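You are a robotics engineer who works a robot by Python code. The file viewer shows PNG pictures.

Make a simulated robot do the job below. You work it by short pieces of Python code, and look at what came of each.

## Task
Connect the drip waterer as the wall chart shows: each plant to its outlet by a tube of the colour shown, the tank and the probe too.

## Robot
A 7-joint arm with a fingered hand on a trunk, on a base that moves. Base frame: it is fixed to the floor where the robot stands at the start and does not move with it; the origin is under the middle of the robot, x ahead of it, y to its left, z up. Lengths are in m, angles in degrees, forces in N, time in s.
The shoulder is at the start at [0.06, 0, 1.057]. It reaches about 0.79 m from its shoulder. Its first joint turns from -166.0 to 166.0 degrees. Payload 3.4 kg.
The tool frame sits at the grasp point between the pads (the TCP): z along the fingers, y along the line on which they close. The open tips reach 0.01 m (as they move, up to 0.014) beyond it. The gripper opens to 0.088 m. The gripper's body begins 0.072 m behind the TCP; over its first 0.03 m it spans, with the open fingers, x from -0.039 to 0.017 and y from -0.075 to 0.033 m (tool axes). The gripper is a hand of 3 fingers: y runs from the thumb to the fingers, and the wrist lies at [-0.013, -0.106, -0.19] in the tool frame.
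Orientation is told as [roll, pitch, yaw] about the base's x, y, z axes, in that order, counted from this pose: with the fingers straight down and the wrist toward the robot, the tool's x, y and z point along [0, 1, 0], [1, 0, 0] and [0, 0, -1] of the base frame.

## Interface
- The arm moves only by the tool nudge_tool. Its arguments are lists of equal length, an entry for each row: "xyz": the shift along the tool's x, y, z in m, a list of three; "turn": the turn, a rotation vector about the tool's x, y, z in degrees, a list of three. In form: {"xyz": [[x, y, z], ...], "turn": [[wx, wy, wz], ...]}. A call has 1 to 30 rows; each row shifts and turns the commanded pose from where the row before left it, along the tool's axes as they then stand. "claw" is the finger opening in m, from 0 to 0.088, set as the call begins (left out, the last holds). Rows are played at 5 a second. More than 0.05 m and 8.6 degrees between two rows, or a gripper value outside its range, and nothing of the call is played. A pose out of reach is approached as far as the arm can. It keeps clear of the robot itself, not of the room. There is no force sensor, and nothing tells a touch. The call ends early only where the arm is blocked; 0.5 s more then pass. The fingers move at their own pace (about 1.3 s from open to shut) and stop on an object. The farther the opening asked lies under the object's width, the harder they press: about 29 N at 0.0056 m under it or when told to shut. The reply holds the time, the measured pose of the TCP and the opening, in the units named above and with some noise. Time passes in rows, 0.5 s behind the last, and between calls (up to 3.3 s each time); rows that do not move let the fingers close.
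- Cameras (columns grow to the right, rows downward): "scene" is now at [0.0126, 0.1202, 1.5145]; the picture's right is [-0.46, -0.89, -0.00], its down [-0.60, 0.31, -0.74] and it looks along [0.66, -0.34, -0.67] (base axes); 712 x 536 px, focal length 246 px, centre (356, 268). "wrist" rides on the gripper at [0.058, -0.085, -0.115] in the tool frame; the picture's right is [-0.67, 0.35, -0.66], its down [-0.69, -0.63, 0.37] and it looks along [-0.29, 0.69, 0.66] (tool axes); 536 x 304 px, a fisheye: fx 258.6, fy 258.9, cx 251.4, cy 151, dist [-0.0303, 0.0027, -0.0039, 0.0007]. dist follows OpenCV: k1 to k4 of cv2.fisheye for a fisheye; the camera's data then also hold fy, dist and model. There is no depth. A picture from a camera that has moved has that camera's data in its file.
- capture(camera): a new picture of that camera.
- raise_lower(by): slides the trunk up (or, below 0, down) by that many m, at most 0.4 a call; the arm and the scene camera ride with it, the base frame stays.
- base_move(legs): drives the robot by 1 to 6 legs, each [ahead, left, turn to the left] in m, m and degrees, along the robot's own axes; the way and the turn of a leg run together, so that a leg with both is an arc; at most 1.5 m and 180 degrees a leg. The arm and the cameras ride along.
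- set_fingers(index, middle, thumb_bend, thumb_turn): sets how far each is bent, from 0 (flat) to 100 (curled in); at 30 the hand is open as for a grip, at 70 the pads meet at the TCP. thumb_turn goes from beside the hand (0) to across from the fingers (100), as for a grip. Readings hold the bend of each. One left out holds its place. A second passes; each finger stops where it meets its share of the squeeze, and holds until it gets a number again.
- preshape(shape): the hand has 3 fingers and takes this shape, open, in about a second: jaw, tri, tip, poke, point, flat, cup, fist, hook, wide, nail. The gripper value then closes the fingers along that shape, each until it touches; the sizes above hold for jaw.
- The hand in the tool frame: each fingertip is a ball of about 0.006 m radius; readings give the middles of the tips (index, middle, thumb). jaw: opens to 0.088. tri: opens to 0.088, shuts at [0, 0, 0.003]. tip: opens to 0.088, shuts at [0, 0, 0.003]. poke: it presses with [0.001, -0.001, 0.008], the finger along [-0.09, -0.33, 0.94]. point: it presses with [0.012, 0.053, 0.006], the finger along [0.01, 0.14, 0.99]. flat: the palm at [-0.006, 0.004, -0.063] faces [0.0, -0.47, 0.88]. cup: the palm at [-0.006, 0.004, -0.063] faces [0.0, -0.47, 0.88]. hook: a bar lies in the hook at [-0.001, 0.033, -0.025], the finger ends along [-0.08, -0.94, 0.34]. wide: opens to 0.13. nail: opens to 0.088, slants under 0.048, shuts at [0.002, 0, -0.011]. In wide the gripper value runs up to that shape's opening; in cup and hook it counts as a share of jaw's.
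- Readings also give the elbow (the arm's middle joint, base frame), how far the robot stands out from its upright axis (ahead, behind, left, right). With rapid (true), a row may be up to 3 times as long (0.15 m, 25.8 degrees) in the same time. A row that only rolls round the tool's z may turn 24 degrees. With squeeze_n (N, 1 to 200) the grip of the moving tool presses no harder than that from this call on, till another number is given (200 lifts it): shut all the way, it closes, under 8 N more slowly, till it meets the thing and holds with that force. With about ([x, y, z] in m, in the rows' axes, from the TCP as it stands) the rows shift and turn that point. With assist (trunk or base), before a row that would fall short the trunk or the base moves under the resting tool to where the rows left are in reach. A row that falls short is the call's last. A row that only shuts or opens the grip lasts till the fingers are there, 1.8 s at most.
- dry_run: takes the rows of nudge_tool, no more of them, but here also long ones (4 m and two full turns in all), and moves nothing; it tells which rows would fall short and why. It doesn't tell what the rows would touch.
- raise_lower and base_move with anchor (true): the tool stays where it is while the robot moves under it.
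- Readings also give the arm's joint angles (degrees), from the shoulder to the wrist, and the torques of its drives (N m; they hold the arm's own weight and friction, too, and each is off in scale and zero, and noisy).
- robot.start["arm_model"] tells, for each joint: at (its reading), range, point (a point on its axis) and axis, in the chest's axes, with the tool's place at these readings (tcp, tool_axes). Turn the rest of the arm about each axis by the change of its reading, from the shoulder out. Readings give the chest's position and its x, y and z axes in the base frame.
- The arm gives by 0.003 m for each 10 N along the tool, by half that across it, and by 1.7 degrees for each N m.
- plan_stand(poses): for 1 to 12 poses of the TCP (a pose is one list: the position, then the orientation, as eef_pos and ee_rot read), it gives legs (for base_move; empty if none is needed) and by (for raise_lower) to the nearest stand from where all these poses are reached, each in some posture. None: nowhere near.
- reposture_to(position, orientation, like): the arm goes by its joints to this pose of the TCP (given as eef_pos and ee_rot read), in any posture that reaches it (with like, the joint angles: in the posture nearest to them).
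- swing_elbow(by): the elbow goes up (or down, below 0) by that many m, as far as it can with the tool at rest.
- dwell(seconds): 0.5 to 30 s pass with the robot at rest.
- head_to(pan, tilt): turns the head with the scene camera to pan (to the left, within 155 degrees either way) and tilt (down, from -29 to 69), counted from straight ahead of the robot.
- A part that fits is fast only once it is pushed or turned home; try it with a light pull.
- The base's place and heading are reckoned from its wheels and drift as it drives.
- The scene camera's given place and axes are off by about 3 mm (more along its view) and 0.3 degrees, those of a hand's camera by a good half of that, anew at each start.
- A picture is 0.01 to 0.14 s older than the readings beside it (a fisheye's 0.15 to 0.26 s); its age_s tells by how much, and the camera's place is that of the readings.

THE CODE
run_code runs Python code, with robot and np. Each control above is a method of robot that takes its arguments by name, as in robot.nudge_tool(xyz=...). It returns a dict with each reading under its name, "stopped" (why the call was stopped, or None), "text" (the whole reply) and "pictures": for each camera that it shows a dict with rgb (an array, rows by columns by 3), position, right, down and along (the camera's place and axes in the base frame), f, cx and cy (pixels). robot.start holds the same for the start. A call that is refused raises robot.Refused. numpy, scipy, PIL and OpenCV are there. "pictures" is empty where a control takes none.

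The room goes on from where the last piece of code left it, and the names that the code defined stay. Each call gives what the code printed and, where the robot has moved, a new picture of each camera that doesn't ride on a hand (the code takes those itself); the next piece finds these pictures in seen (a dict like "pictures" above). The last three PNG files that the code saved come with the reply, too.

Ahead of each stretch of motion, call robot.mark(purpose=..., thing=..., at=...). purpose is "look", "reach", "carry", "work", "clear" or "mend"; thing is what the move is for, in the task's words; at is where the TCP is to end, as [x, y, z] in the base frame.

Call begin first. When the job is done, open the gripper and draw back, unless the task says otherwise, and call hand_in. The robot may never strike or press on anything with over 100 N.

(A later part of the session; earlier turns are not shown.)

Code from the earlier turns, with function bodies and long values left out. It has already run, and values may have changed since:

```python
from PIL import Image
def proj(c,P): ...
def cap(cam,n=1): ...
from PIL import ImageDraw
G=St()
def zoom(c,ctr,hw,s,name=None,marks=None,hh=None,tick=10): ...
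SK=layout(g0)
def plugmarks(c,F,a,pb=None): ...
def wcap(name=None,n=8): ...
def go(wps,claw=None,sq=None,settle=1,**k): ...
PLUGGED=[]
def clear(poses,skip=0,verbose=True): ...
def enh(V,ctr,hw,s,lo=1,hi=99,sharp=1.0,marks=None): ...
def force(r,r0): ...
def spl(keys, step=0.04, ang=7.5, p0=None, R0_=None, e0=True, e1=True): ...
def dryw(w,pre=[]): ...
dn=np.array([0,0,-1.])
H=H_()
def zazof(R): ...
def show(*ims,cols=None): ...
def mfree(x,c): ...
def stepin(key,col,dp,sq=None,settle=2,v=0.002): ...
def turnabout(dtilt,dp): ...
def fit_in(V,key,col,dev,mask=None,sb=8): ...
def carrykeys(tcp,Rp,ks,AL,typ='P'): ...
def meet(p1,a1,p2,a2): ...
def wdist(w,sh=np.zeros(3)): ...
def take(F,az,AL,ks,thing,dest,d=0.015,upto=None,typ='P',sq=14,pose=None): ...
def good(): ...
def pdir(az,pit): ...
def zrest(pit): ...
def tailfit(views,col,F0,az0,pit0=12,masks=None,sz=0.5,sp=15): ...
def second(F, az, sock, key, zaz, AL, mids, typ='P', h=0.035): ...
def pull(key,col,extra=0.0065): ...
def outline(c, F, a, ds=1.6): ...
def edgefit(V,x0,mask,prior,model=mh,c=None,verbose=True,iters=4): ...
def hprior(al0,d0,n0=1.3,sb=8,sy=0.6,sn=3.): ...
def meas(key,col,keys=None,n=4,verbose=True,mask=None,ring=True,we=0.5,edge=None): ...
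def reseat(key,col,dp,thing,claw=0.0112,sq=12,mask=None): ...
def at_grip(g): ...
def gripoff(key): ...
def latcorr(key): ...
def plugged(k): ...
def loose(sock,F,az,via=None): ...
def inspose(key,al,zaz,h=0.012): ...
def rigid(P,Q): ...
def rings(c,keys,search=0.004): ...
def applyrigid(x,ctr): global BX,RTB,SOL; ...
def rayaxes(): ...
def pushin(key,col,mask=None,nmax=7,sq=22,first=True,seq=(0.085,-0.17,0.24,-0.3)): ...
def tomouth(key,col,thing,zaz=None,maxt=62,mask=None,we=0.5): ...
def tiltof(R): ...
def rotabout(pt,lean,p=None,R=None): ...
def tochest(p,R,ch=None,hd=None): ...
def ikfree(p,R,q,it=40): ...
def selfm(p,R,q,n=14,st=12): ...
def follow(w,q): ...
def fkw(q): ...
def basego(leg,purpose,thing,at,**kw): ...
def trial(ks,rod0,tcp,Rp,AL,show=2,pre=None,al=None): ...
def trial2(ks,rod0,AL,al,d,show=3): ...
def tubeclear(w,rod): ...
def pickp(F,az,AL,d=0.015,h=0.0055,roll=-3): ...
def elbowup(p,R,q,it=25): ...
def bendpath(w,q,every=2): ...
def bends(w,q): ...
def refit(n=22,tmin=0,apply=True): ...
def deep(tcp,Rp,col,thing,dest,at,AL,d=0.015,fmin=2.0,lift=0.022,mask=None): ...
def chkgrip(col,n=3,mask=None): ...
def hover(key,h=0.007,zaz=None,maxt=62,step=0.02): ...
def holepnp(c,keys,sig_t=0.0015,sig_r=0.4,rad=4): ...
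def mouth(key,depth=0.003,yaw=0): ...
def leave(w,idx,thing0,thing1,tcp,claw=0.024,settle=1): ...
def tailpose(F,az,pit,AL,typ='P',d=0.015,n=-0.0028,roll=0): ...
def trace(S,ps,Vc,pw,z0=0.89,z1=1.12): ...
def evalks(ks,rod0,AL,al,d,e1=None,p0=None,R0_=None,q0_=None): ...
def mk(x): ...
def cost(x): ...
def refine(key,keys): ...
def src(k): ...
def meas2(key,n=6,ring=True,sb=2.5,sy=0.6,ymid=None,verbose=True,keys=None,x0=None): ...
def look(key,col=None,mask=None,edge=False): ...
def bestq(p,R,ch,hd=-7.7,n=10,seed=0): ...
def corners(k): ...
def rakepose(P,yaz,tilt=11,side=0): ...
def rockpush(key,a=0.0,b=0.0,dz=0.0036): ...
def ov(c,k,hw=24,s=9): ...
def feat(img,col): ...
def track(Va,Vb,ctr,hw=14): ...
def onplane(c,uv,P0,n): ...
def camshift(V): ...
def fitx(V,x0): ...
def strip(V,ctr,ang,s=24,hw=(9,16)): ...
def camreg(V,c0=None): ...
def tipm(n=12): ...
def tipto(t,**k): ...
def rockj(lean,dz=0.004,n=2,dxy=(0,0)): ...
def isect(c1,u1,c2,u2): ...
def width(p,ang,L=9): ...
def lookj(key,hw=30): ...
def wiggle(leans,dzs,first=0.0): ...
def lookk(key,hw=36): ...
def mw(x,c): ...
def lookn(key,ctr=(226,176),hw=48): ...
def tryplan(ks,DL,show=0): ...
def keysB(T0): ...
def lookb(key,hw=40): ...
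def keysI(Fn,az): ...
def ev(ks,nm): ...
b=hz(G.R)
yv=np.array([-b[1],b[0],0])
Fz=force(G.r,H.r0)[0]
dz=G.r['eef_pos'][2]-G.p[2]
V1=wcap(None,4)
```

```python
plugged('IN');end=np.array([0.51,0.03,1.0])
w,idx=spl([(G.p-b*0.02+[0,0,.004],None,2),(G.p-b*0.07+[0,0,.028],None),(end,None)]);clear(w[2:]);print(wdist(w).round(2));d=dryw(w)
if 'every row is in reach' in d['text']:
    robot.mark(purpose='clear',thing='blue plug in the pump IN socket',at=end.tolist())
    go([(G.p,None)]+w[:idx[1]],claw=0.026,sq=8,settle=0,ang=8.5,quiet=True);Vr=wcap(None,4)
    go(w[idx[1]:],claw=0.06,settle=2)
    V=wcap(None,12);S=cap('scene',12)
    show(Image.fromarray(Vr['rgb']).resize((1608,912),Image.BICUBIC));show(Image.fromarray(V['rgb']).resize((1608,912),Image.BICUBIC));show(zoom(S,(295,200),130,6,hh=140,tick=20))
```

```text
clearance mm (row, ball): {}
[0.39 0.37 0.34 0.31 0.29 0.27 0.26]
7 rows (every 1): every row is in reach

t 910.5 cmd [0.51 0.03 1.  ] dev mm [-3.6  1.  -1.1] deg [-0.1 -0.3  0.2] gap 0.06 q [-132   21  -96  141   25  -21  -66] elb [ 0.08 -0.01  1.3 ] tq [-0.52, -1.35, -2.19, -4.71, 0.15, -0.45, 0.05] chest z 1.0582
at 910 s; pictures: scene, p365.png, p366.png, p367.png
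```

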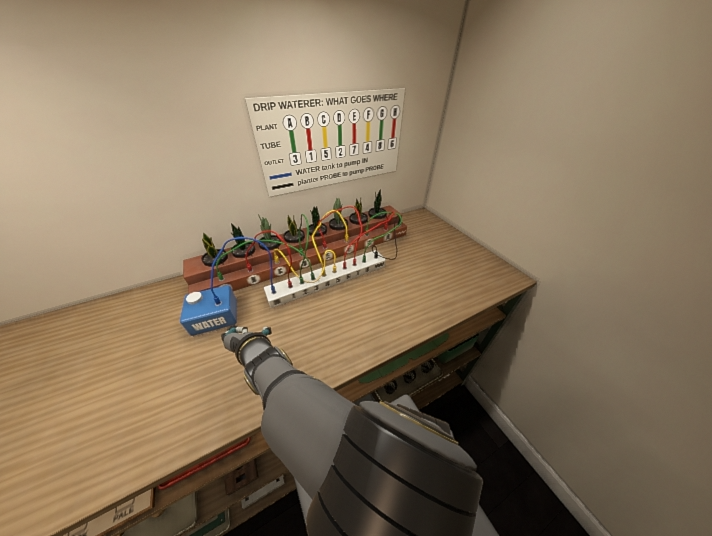

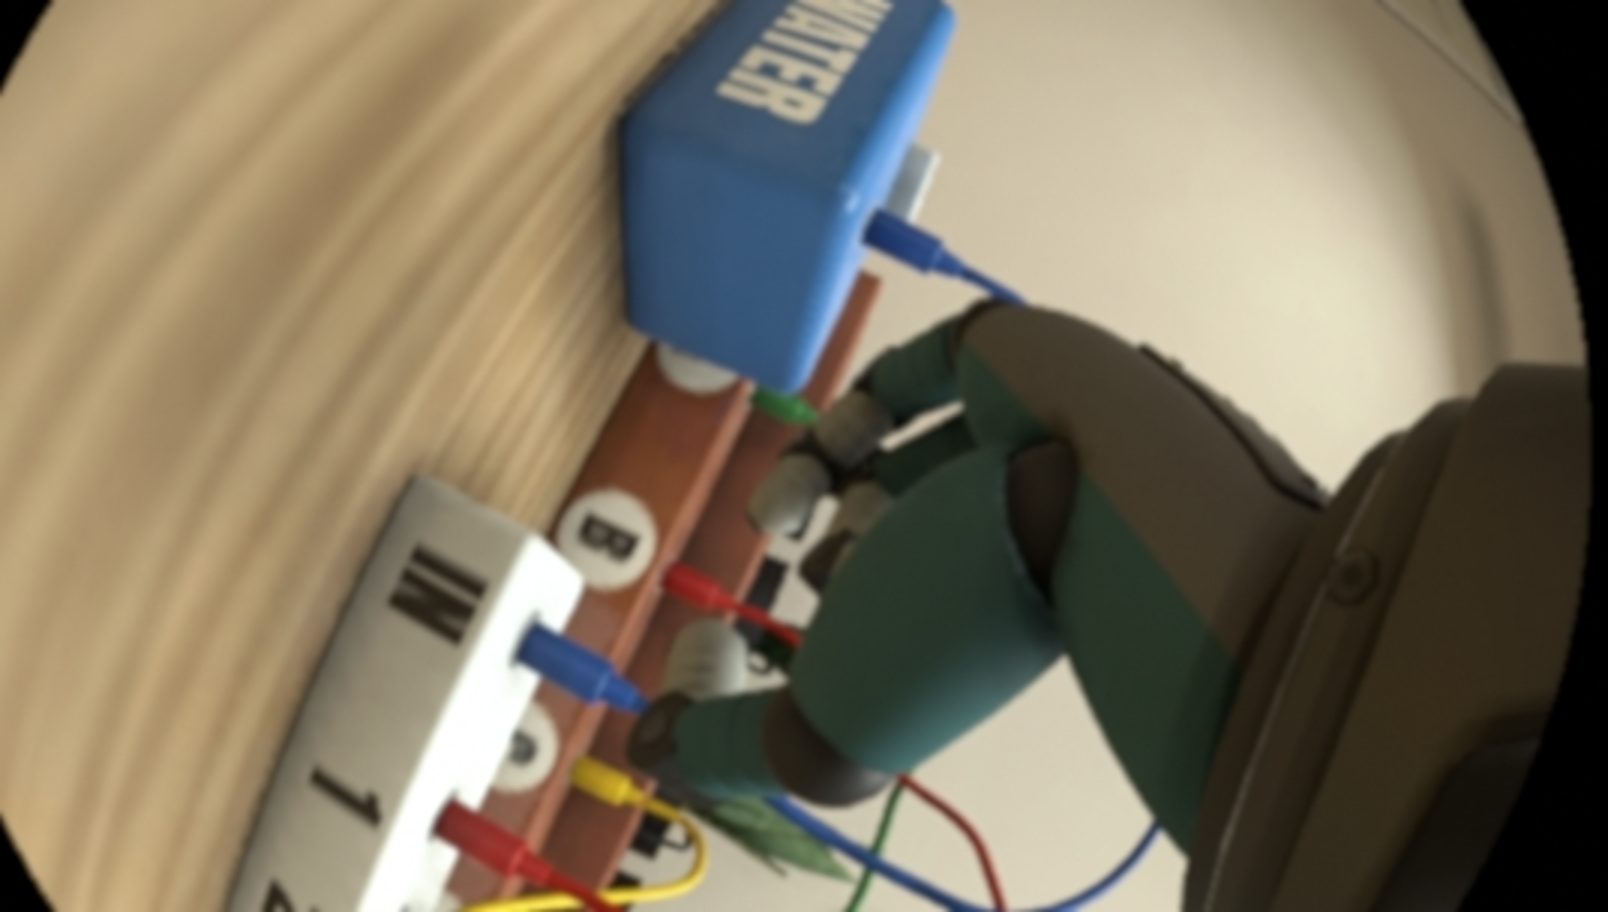

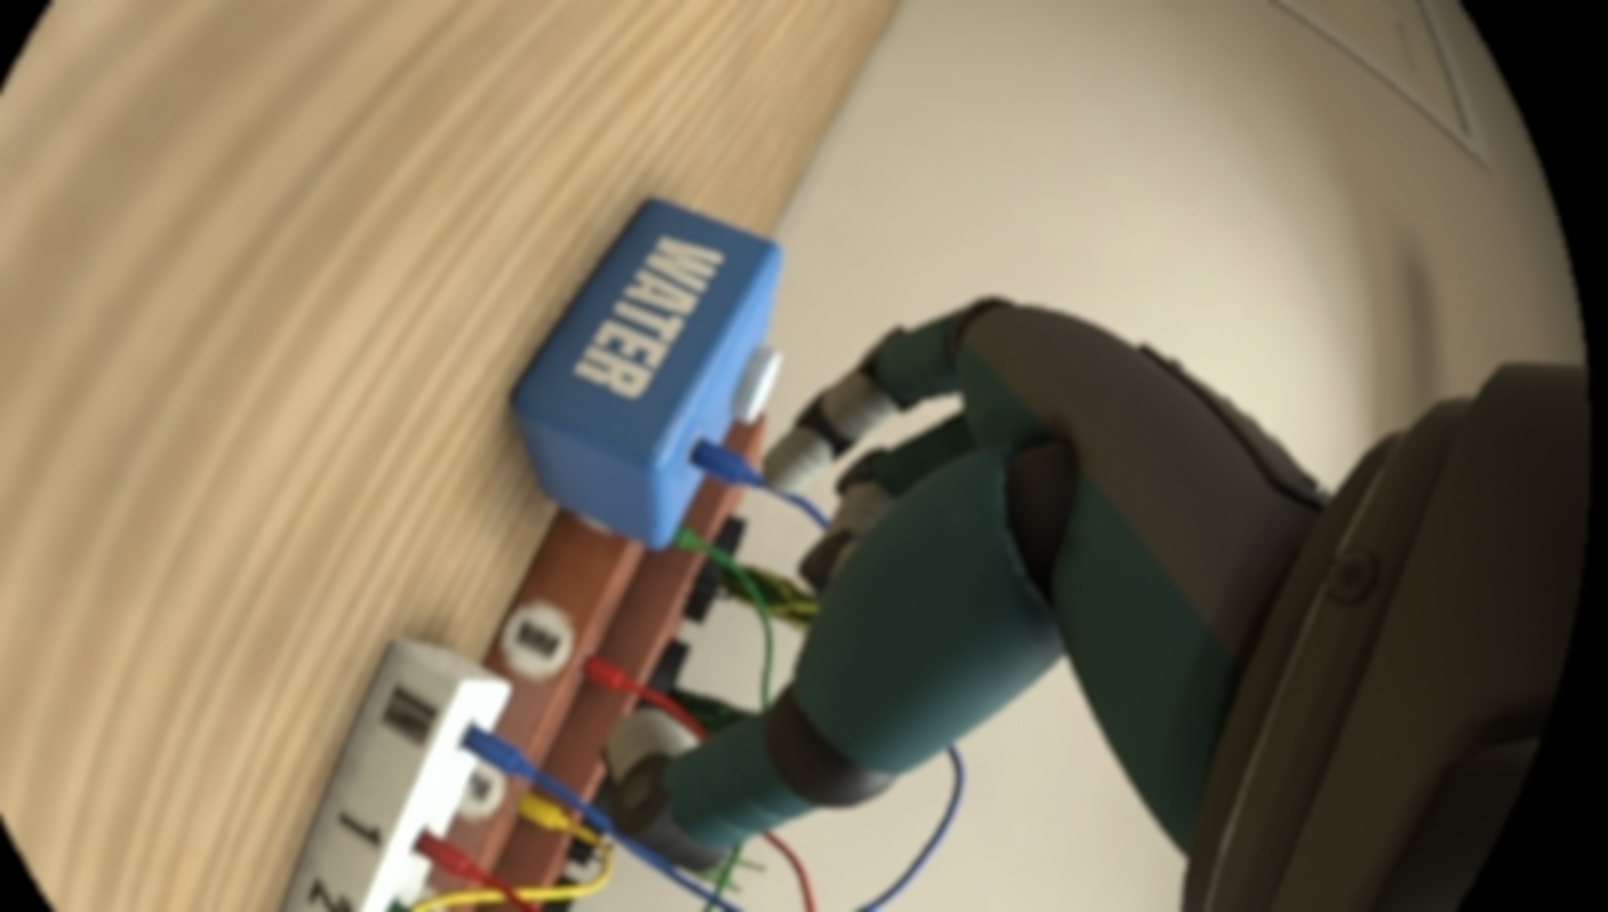

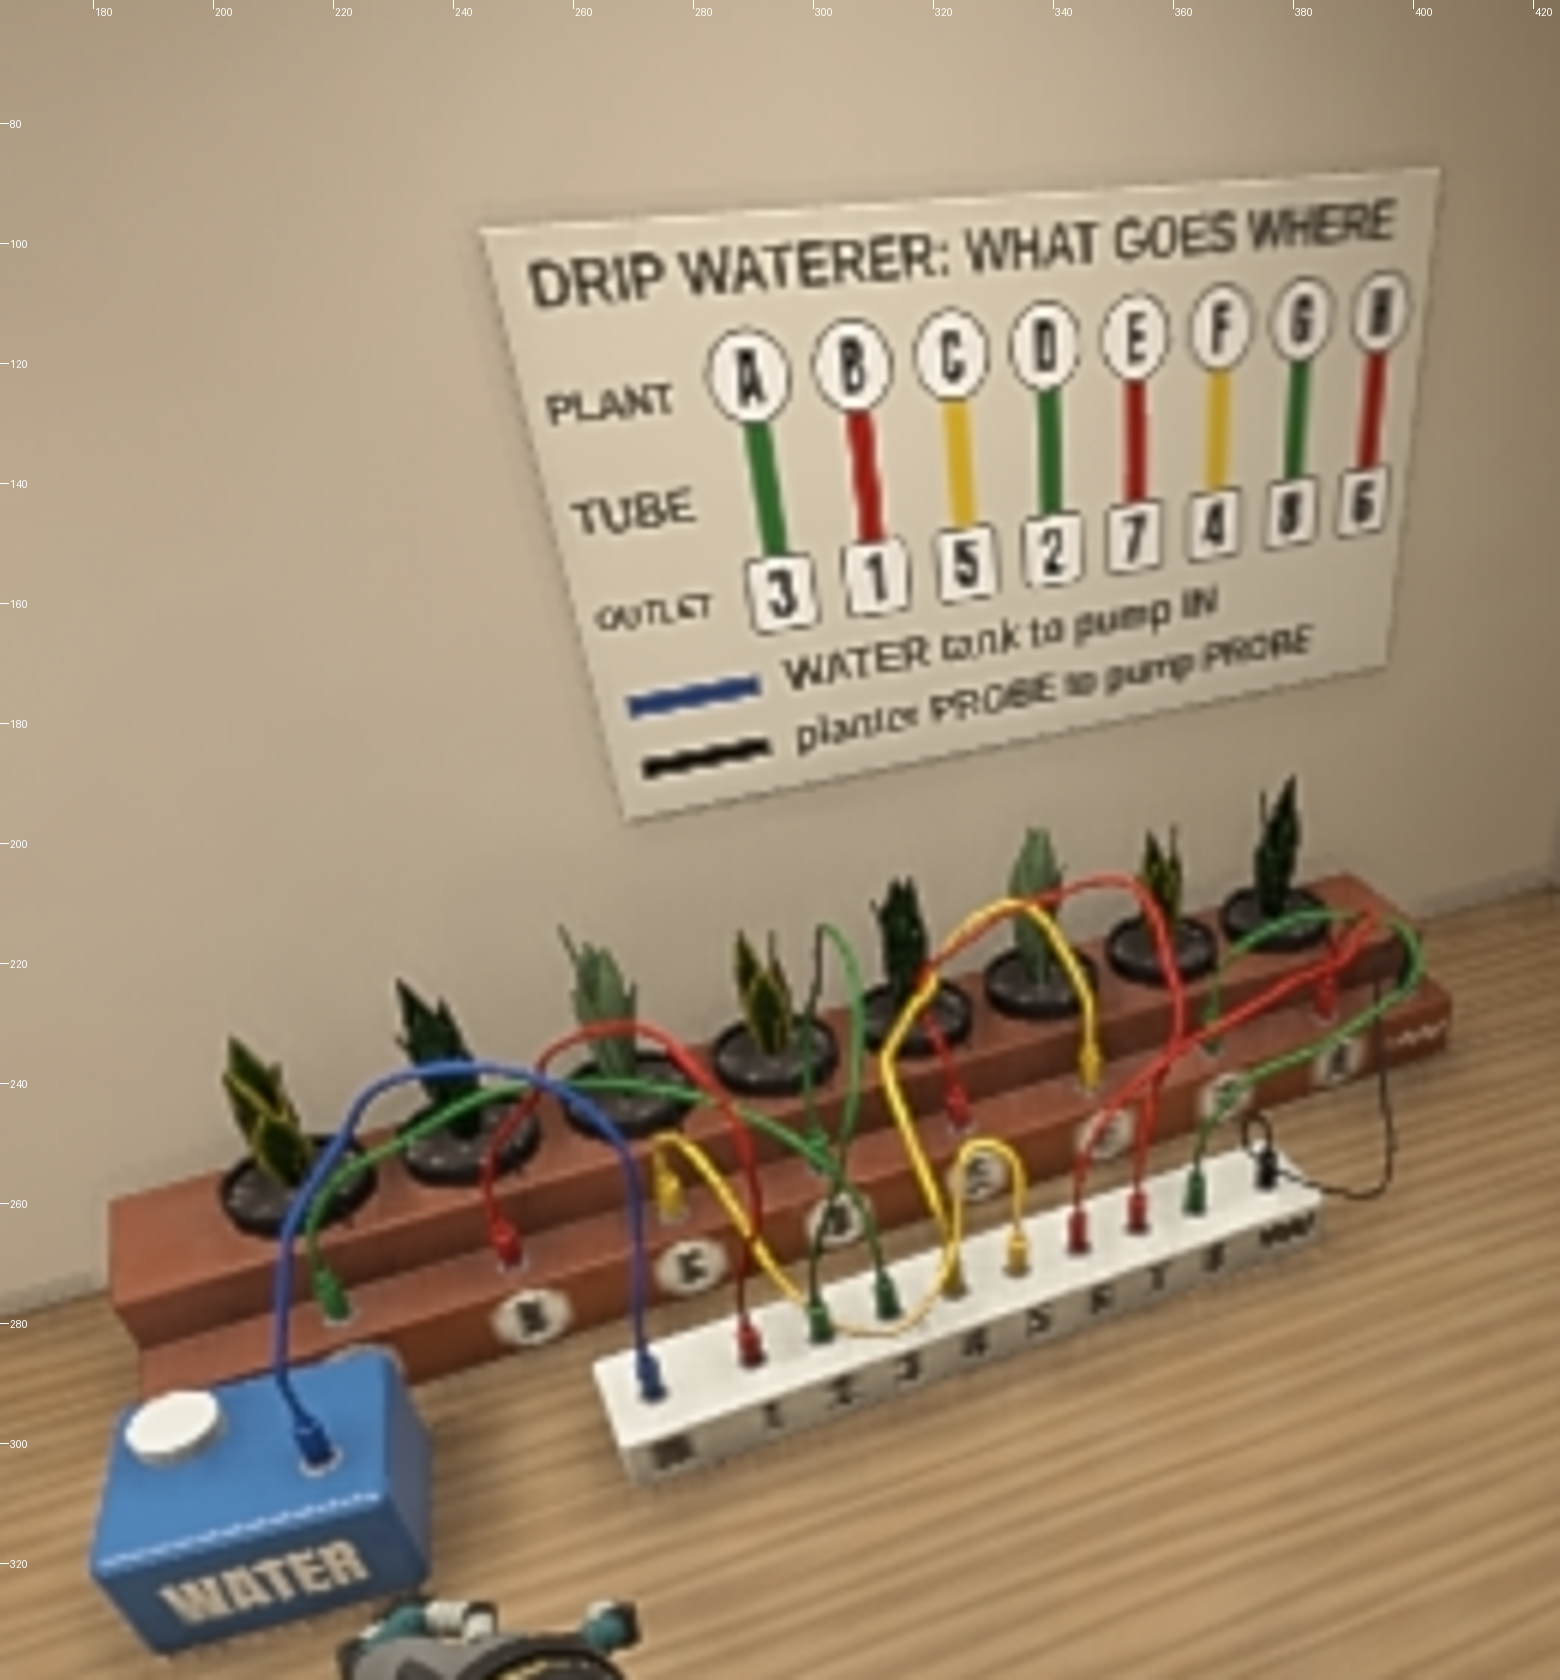

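```python
ims=[]
for k in ['T','IN','1','2','3','4','5','6','7','8','PP','A','B','C','D','E','F','G','H','PL']:
    I=enh(S,proj(S,SK[k]+[0,0,0.012]),11,10,sharp=0.5,marks=plugmarks(S,SK[k],dn)[:1]);ImageDraw.Draw(I).text((100,200),k,fill=(255,0,255));ims.append(I)
show(*ims,cols=7);show(enh(S,(385,232),34,14,sharp=0.6))
print(G.r['finger_gap'],G.r['eef_pos'],sorted(PLUGGED))
```

```text
0.06 [0.5064, 0.031, 0.9989] ['1', '2', '3', '4', '5', '6', '7', '8', 'A', 'B', 'C', 'D', 'E', 'F', 'G', 'H', 'IN', 'PL', 'PP', 'T']
at 910 s; pictures: p368.png, p369.png
```

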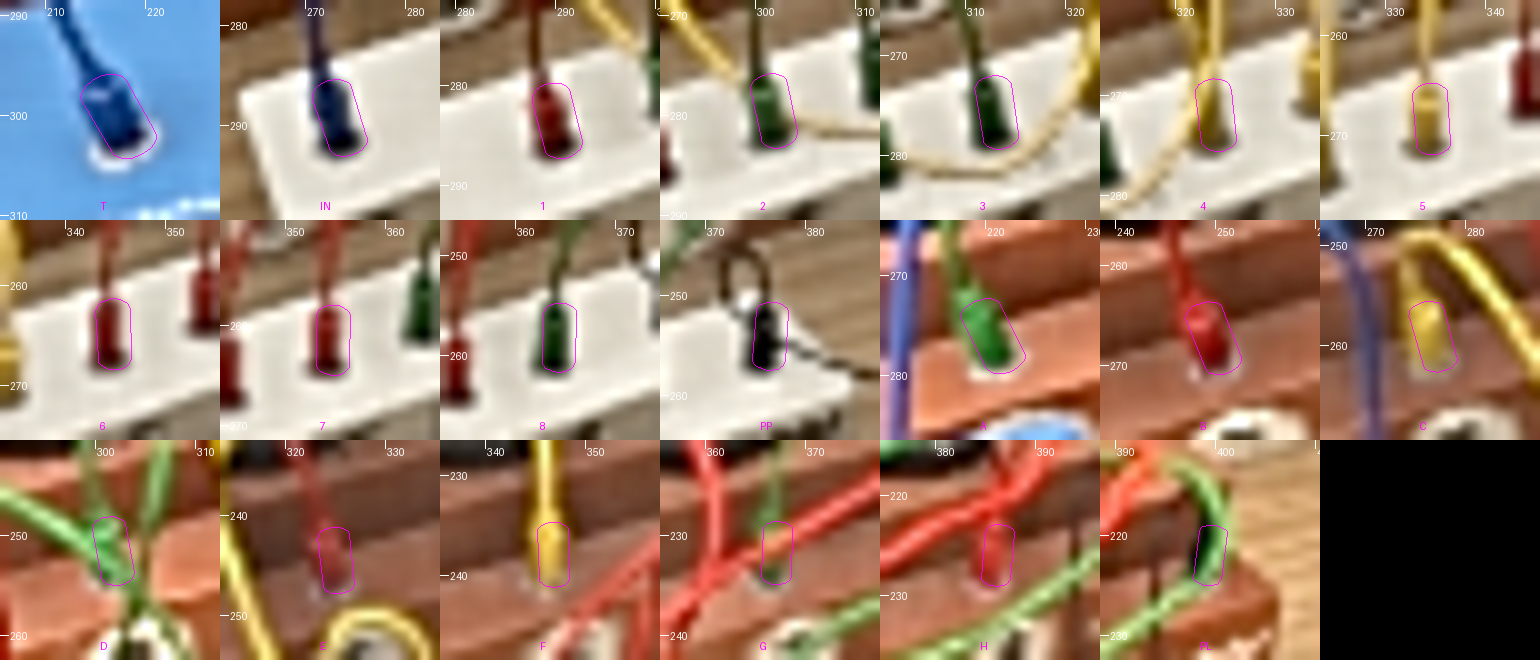

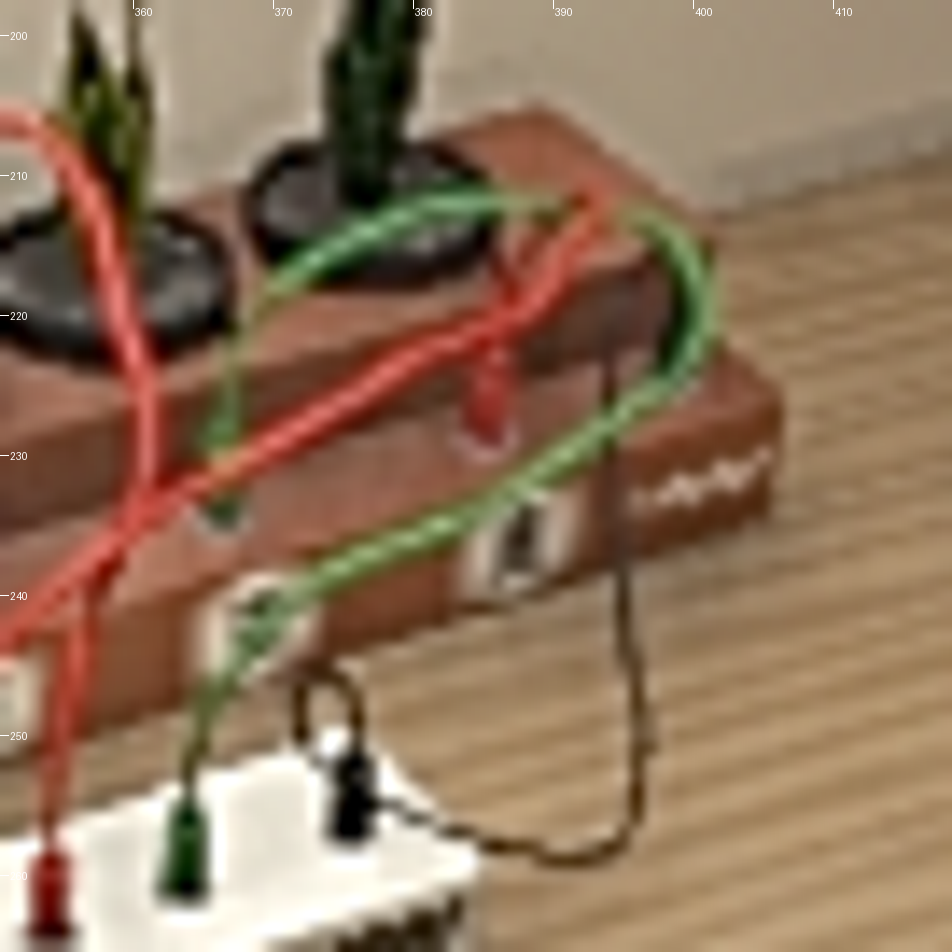

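Request:
hand_in()

```text
Handed in.
```

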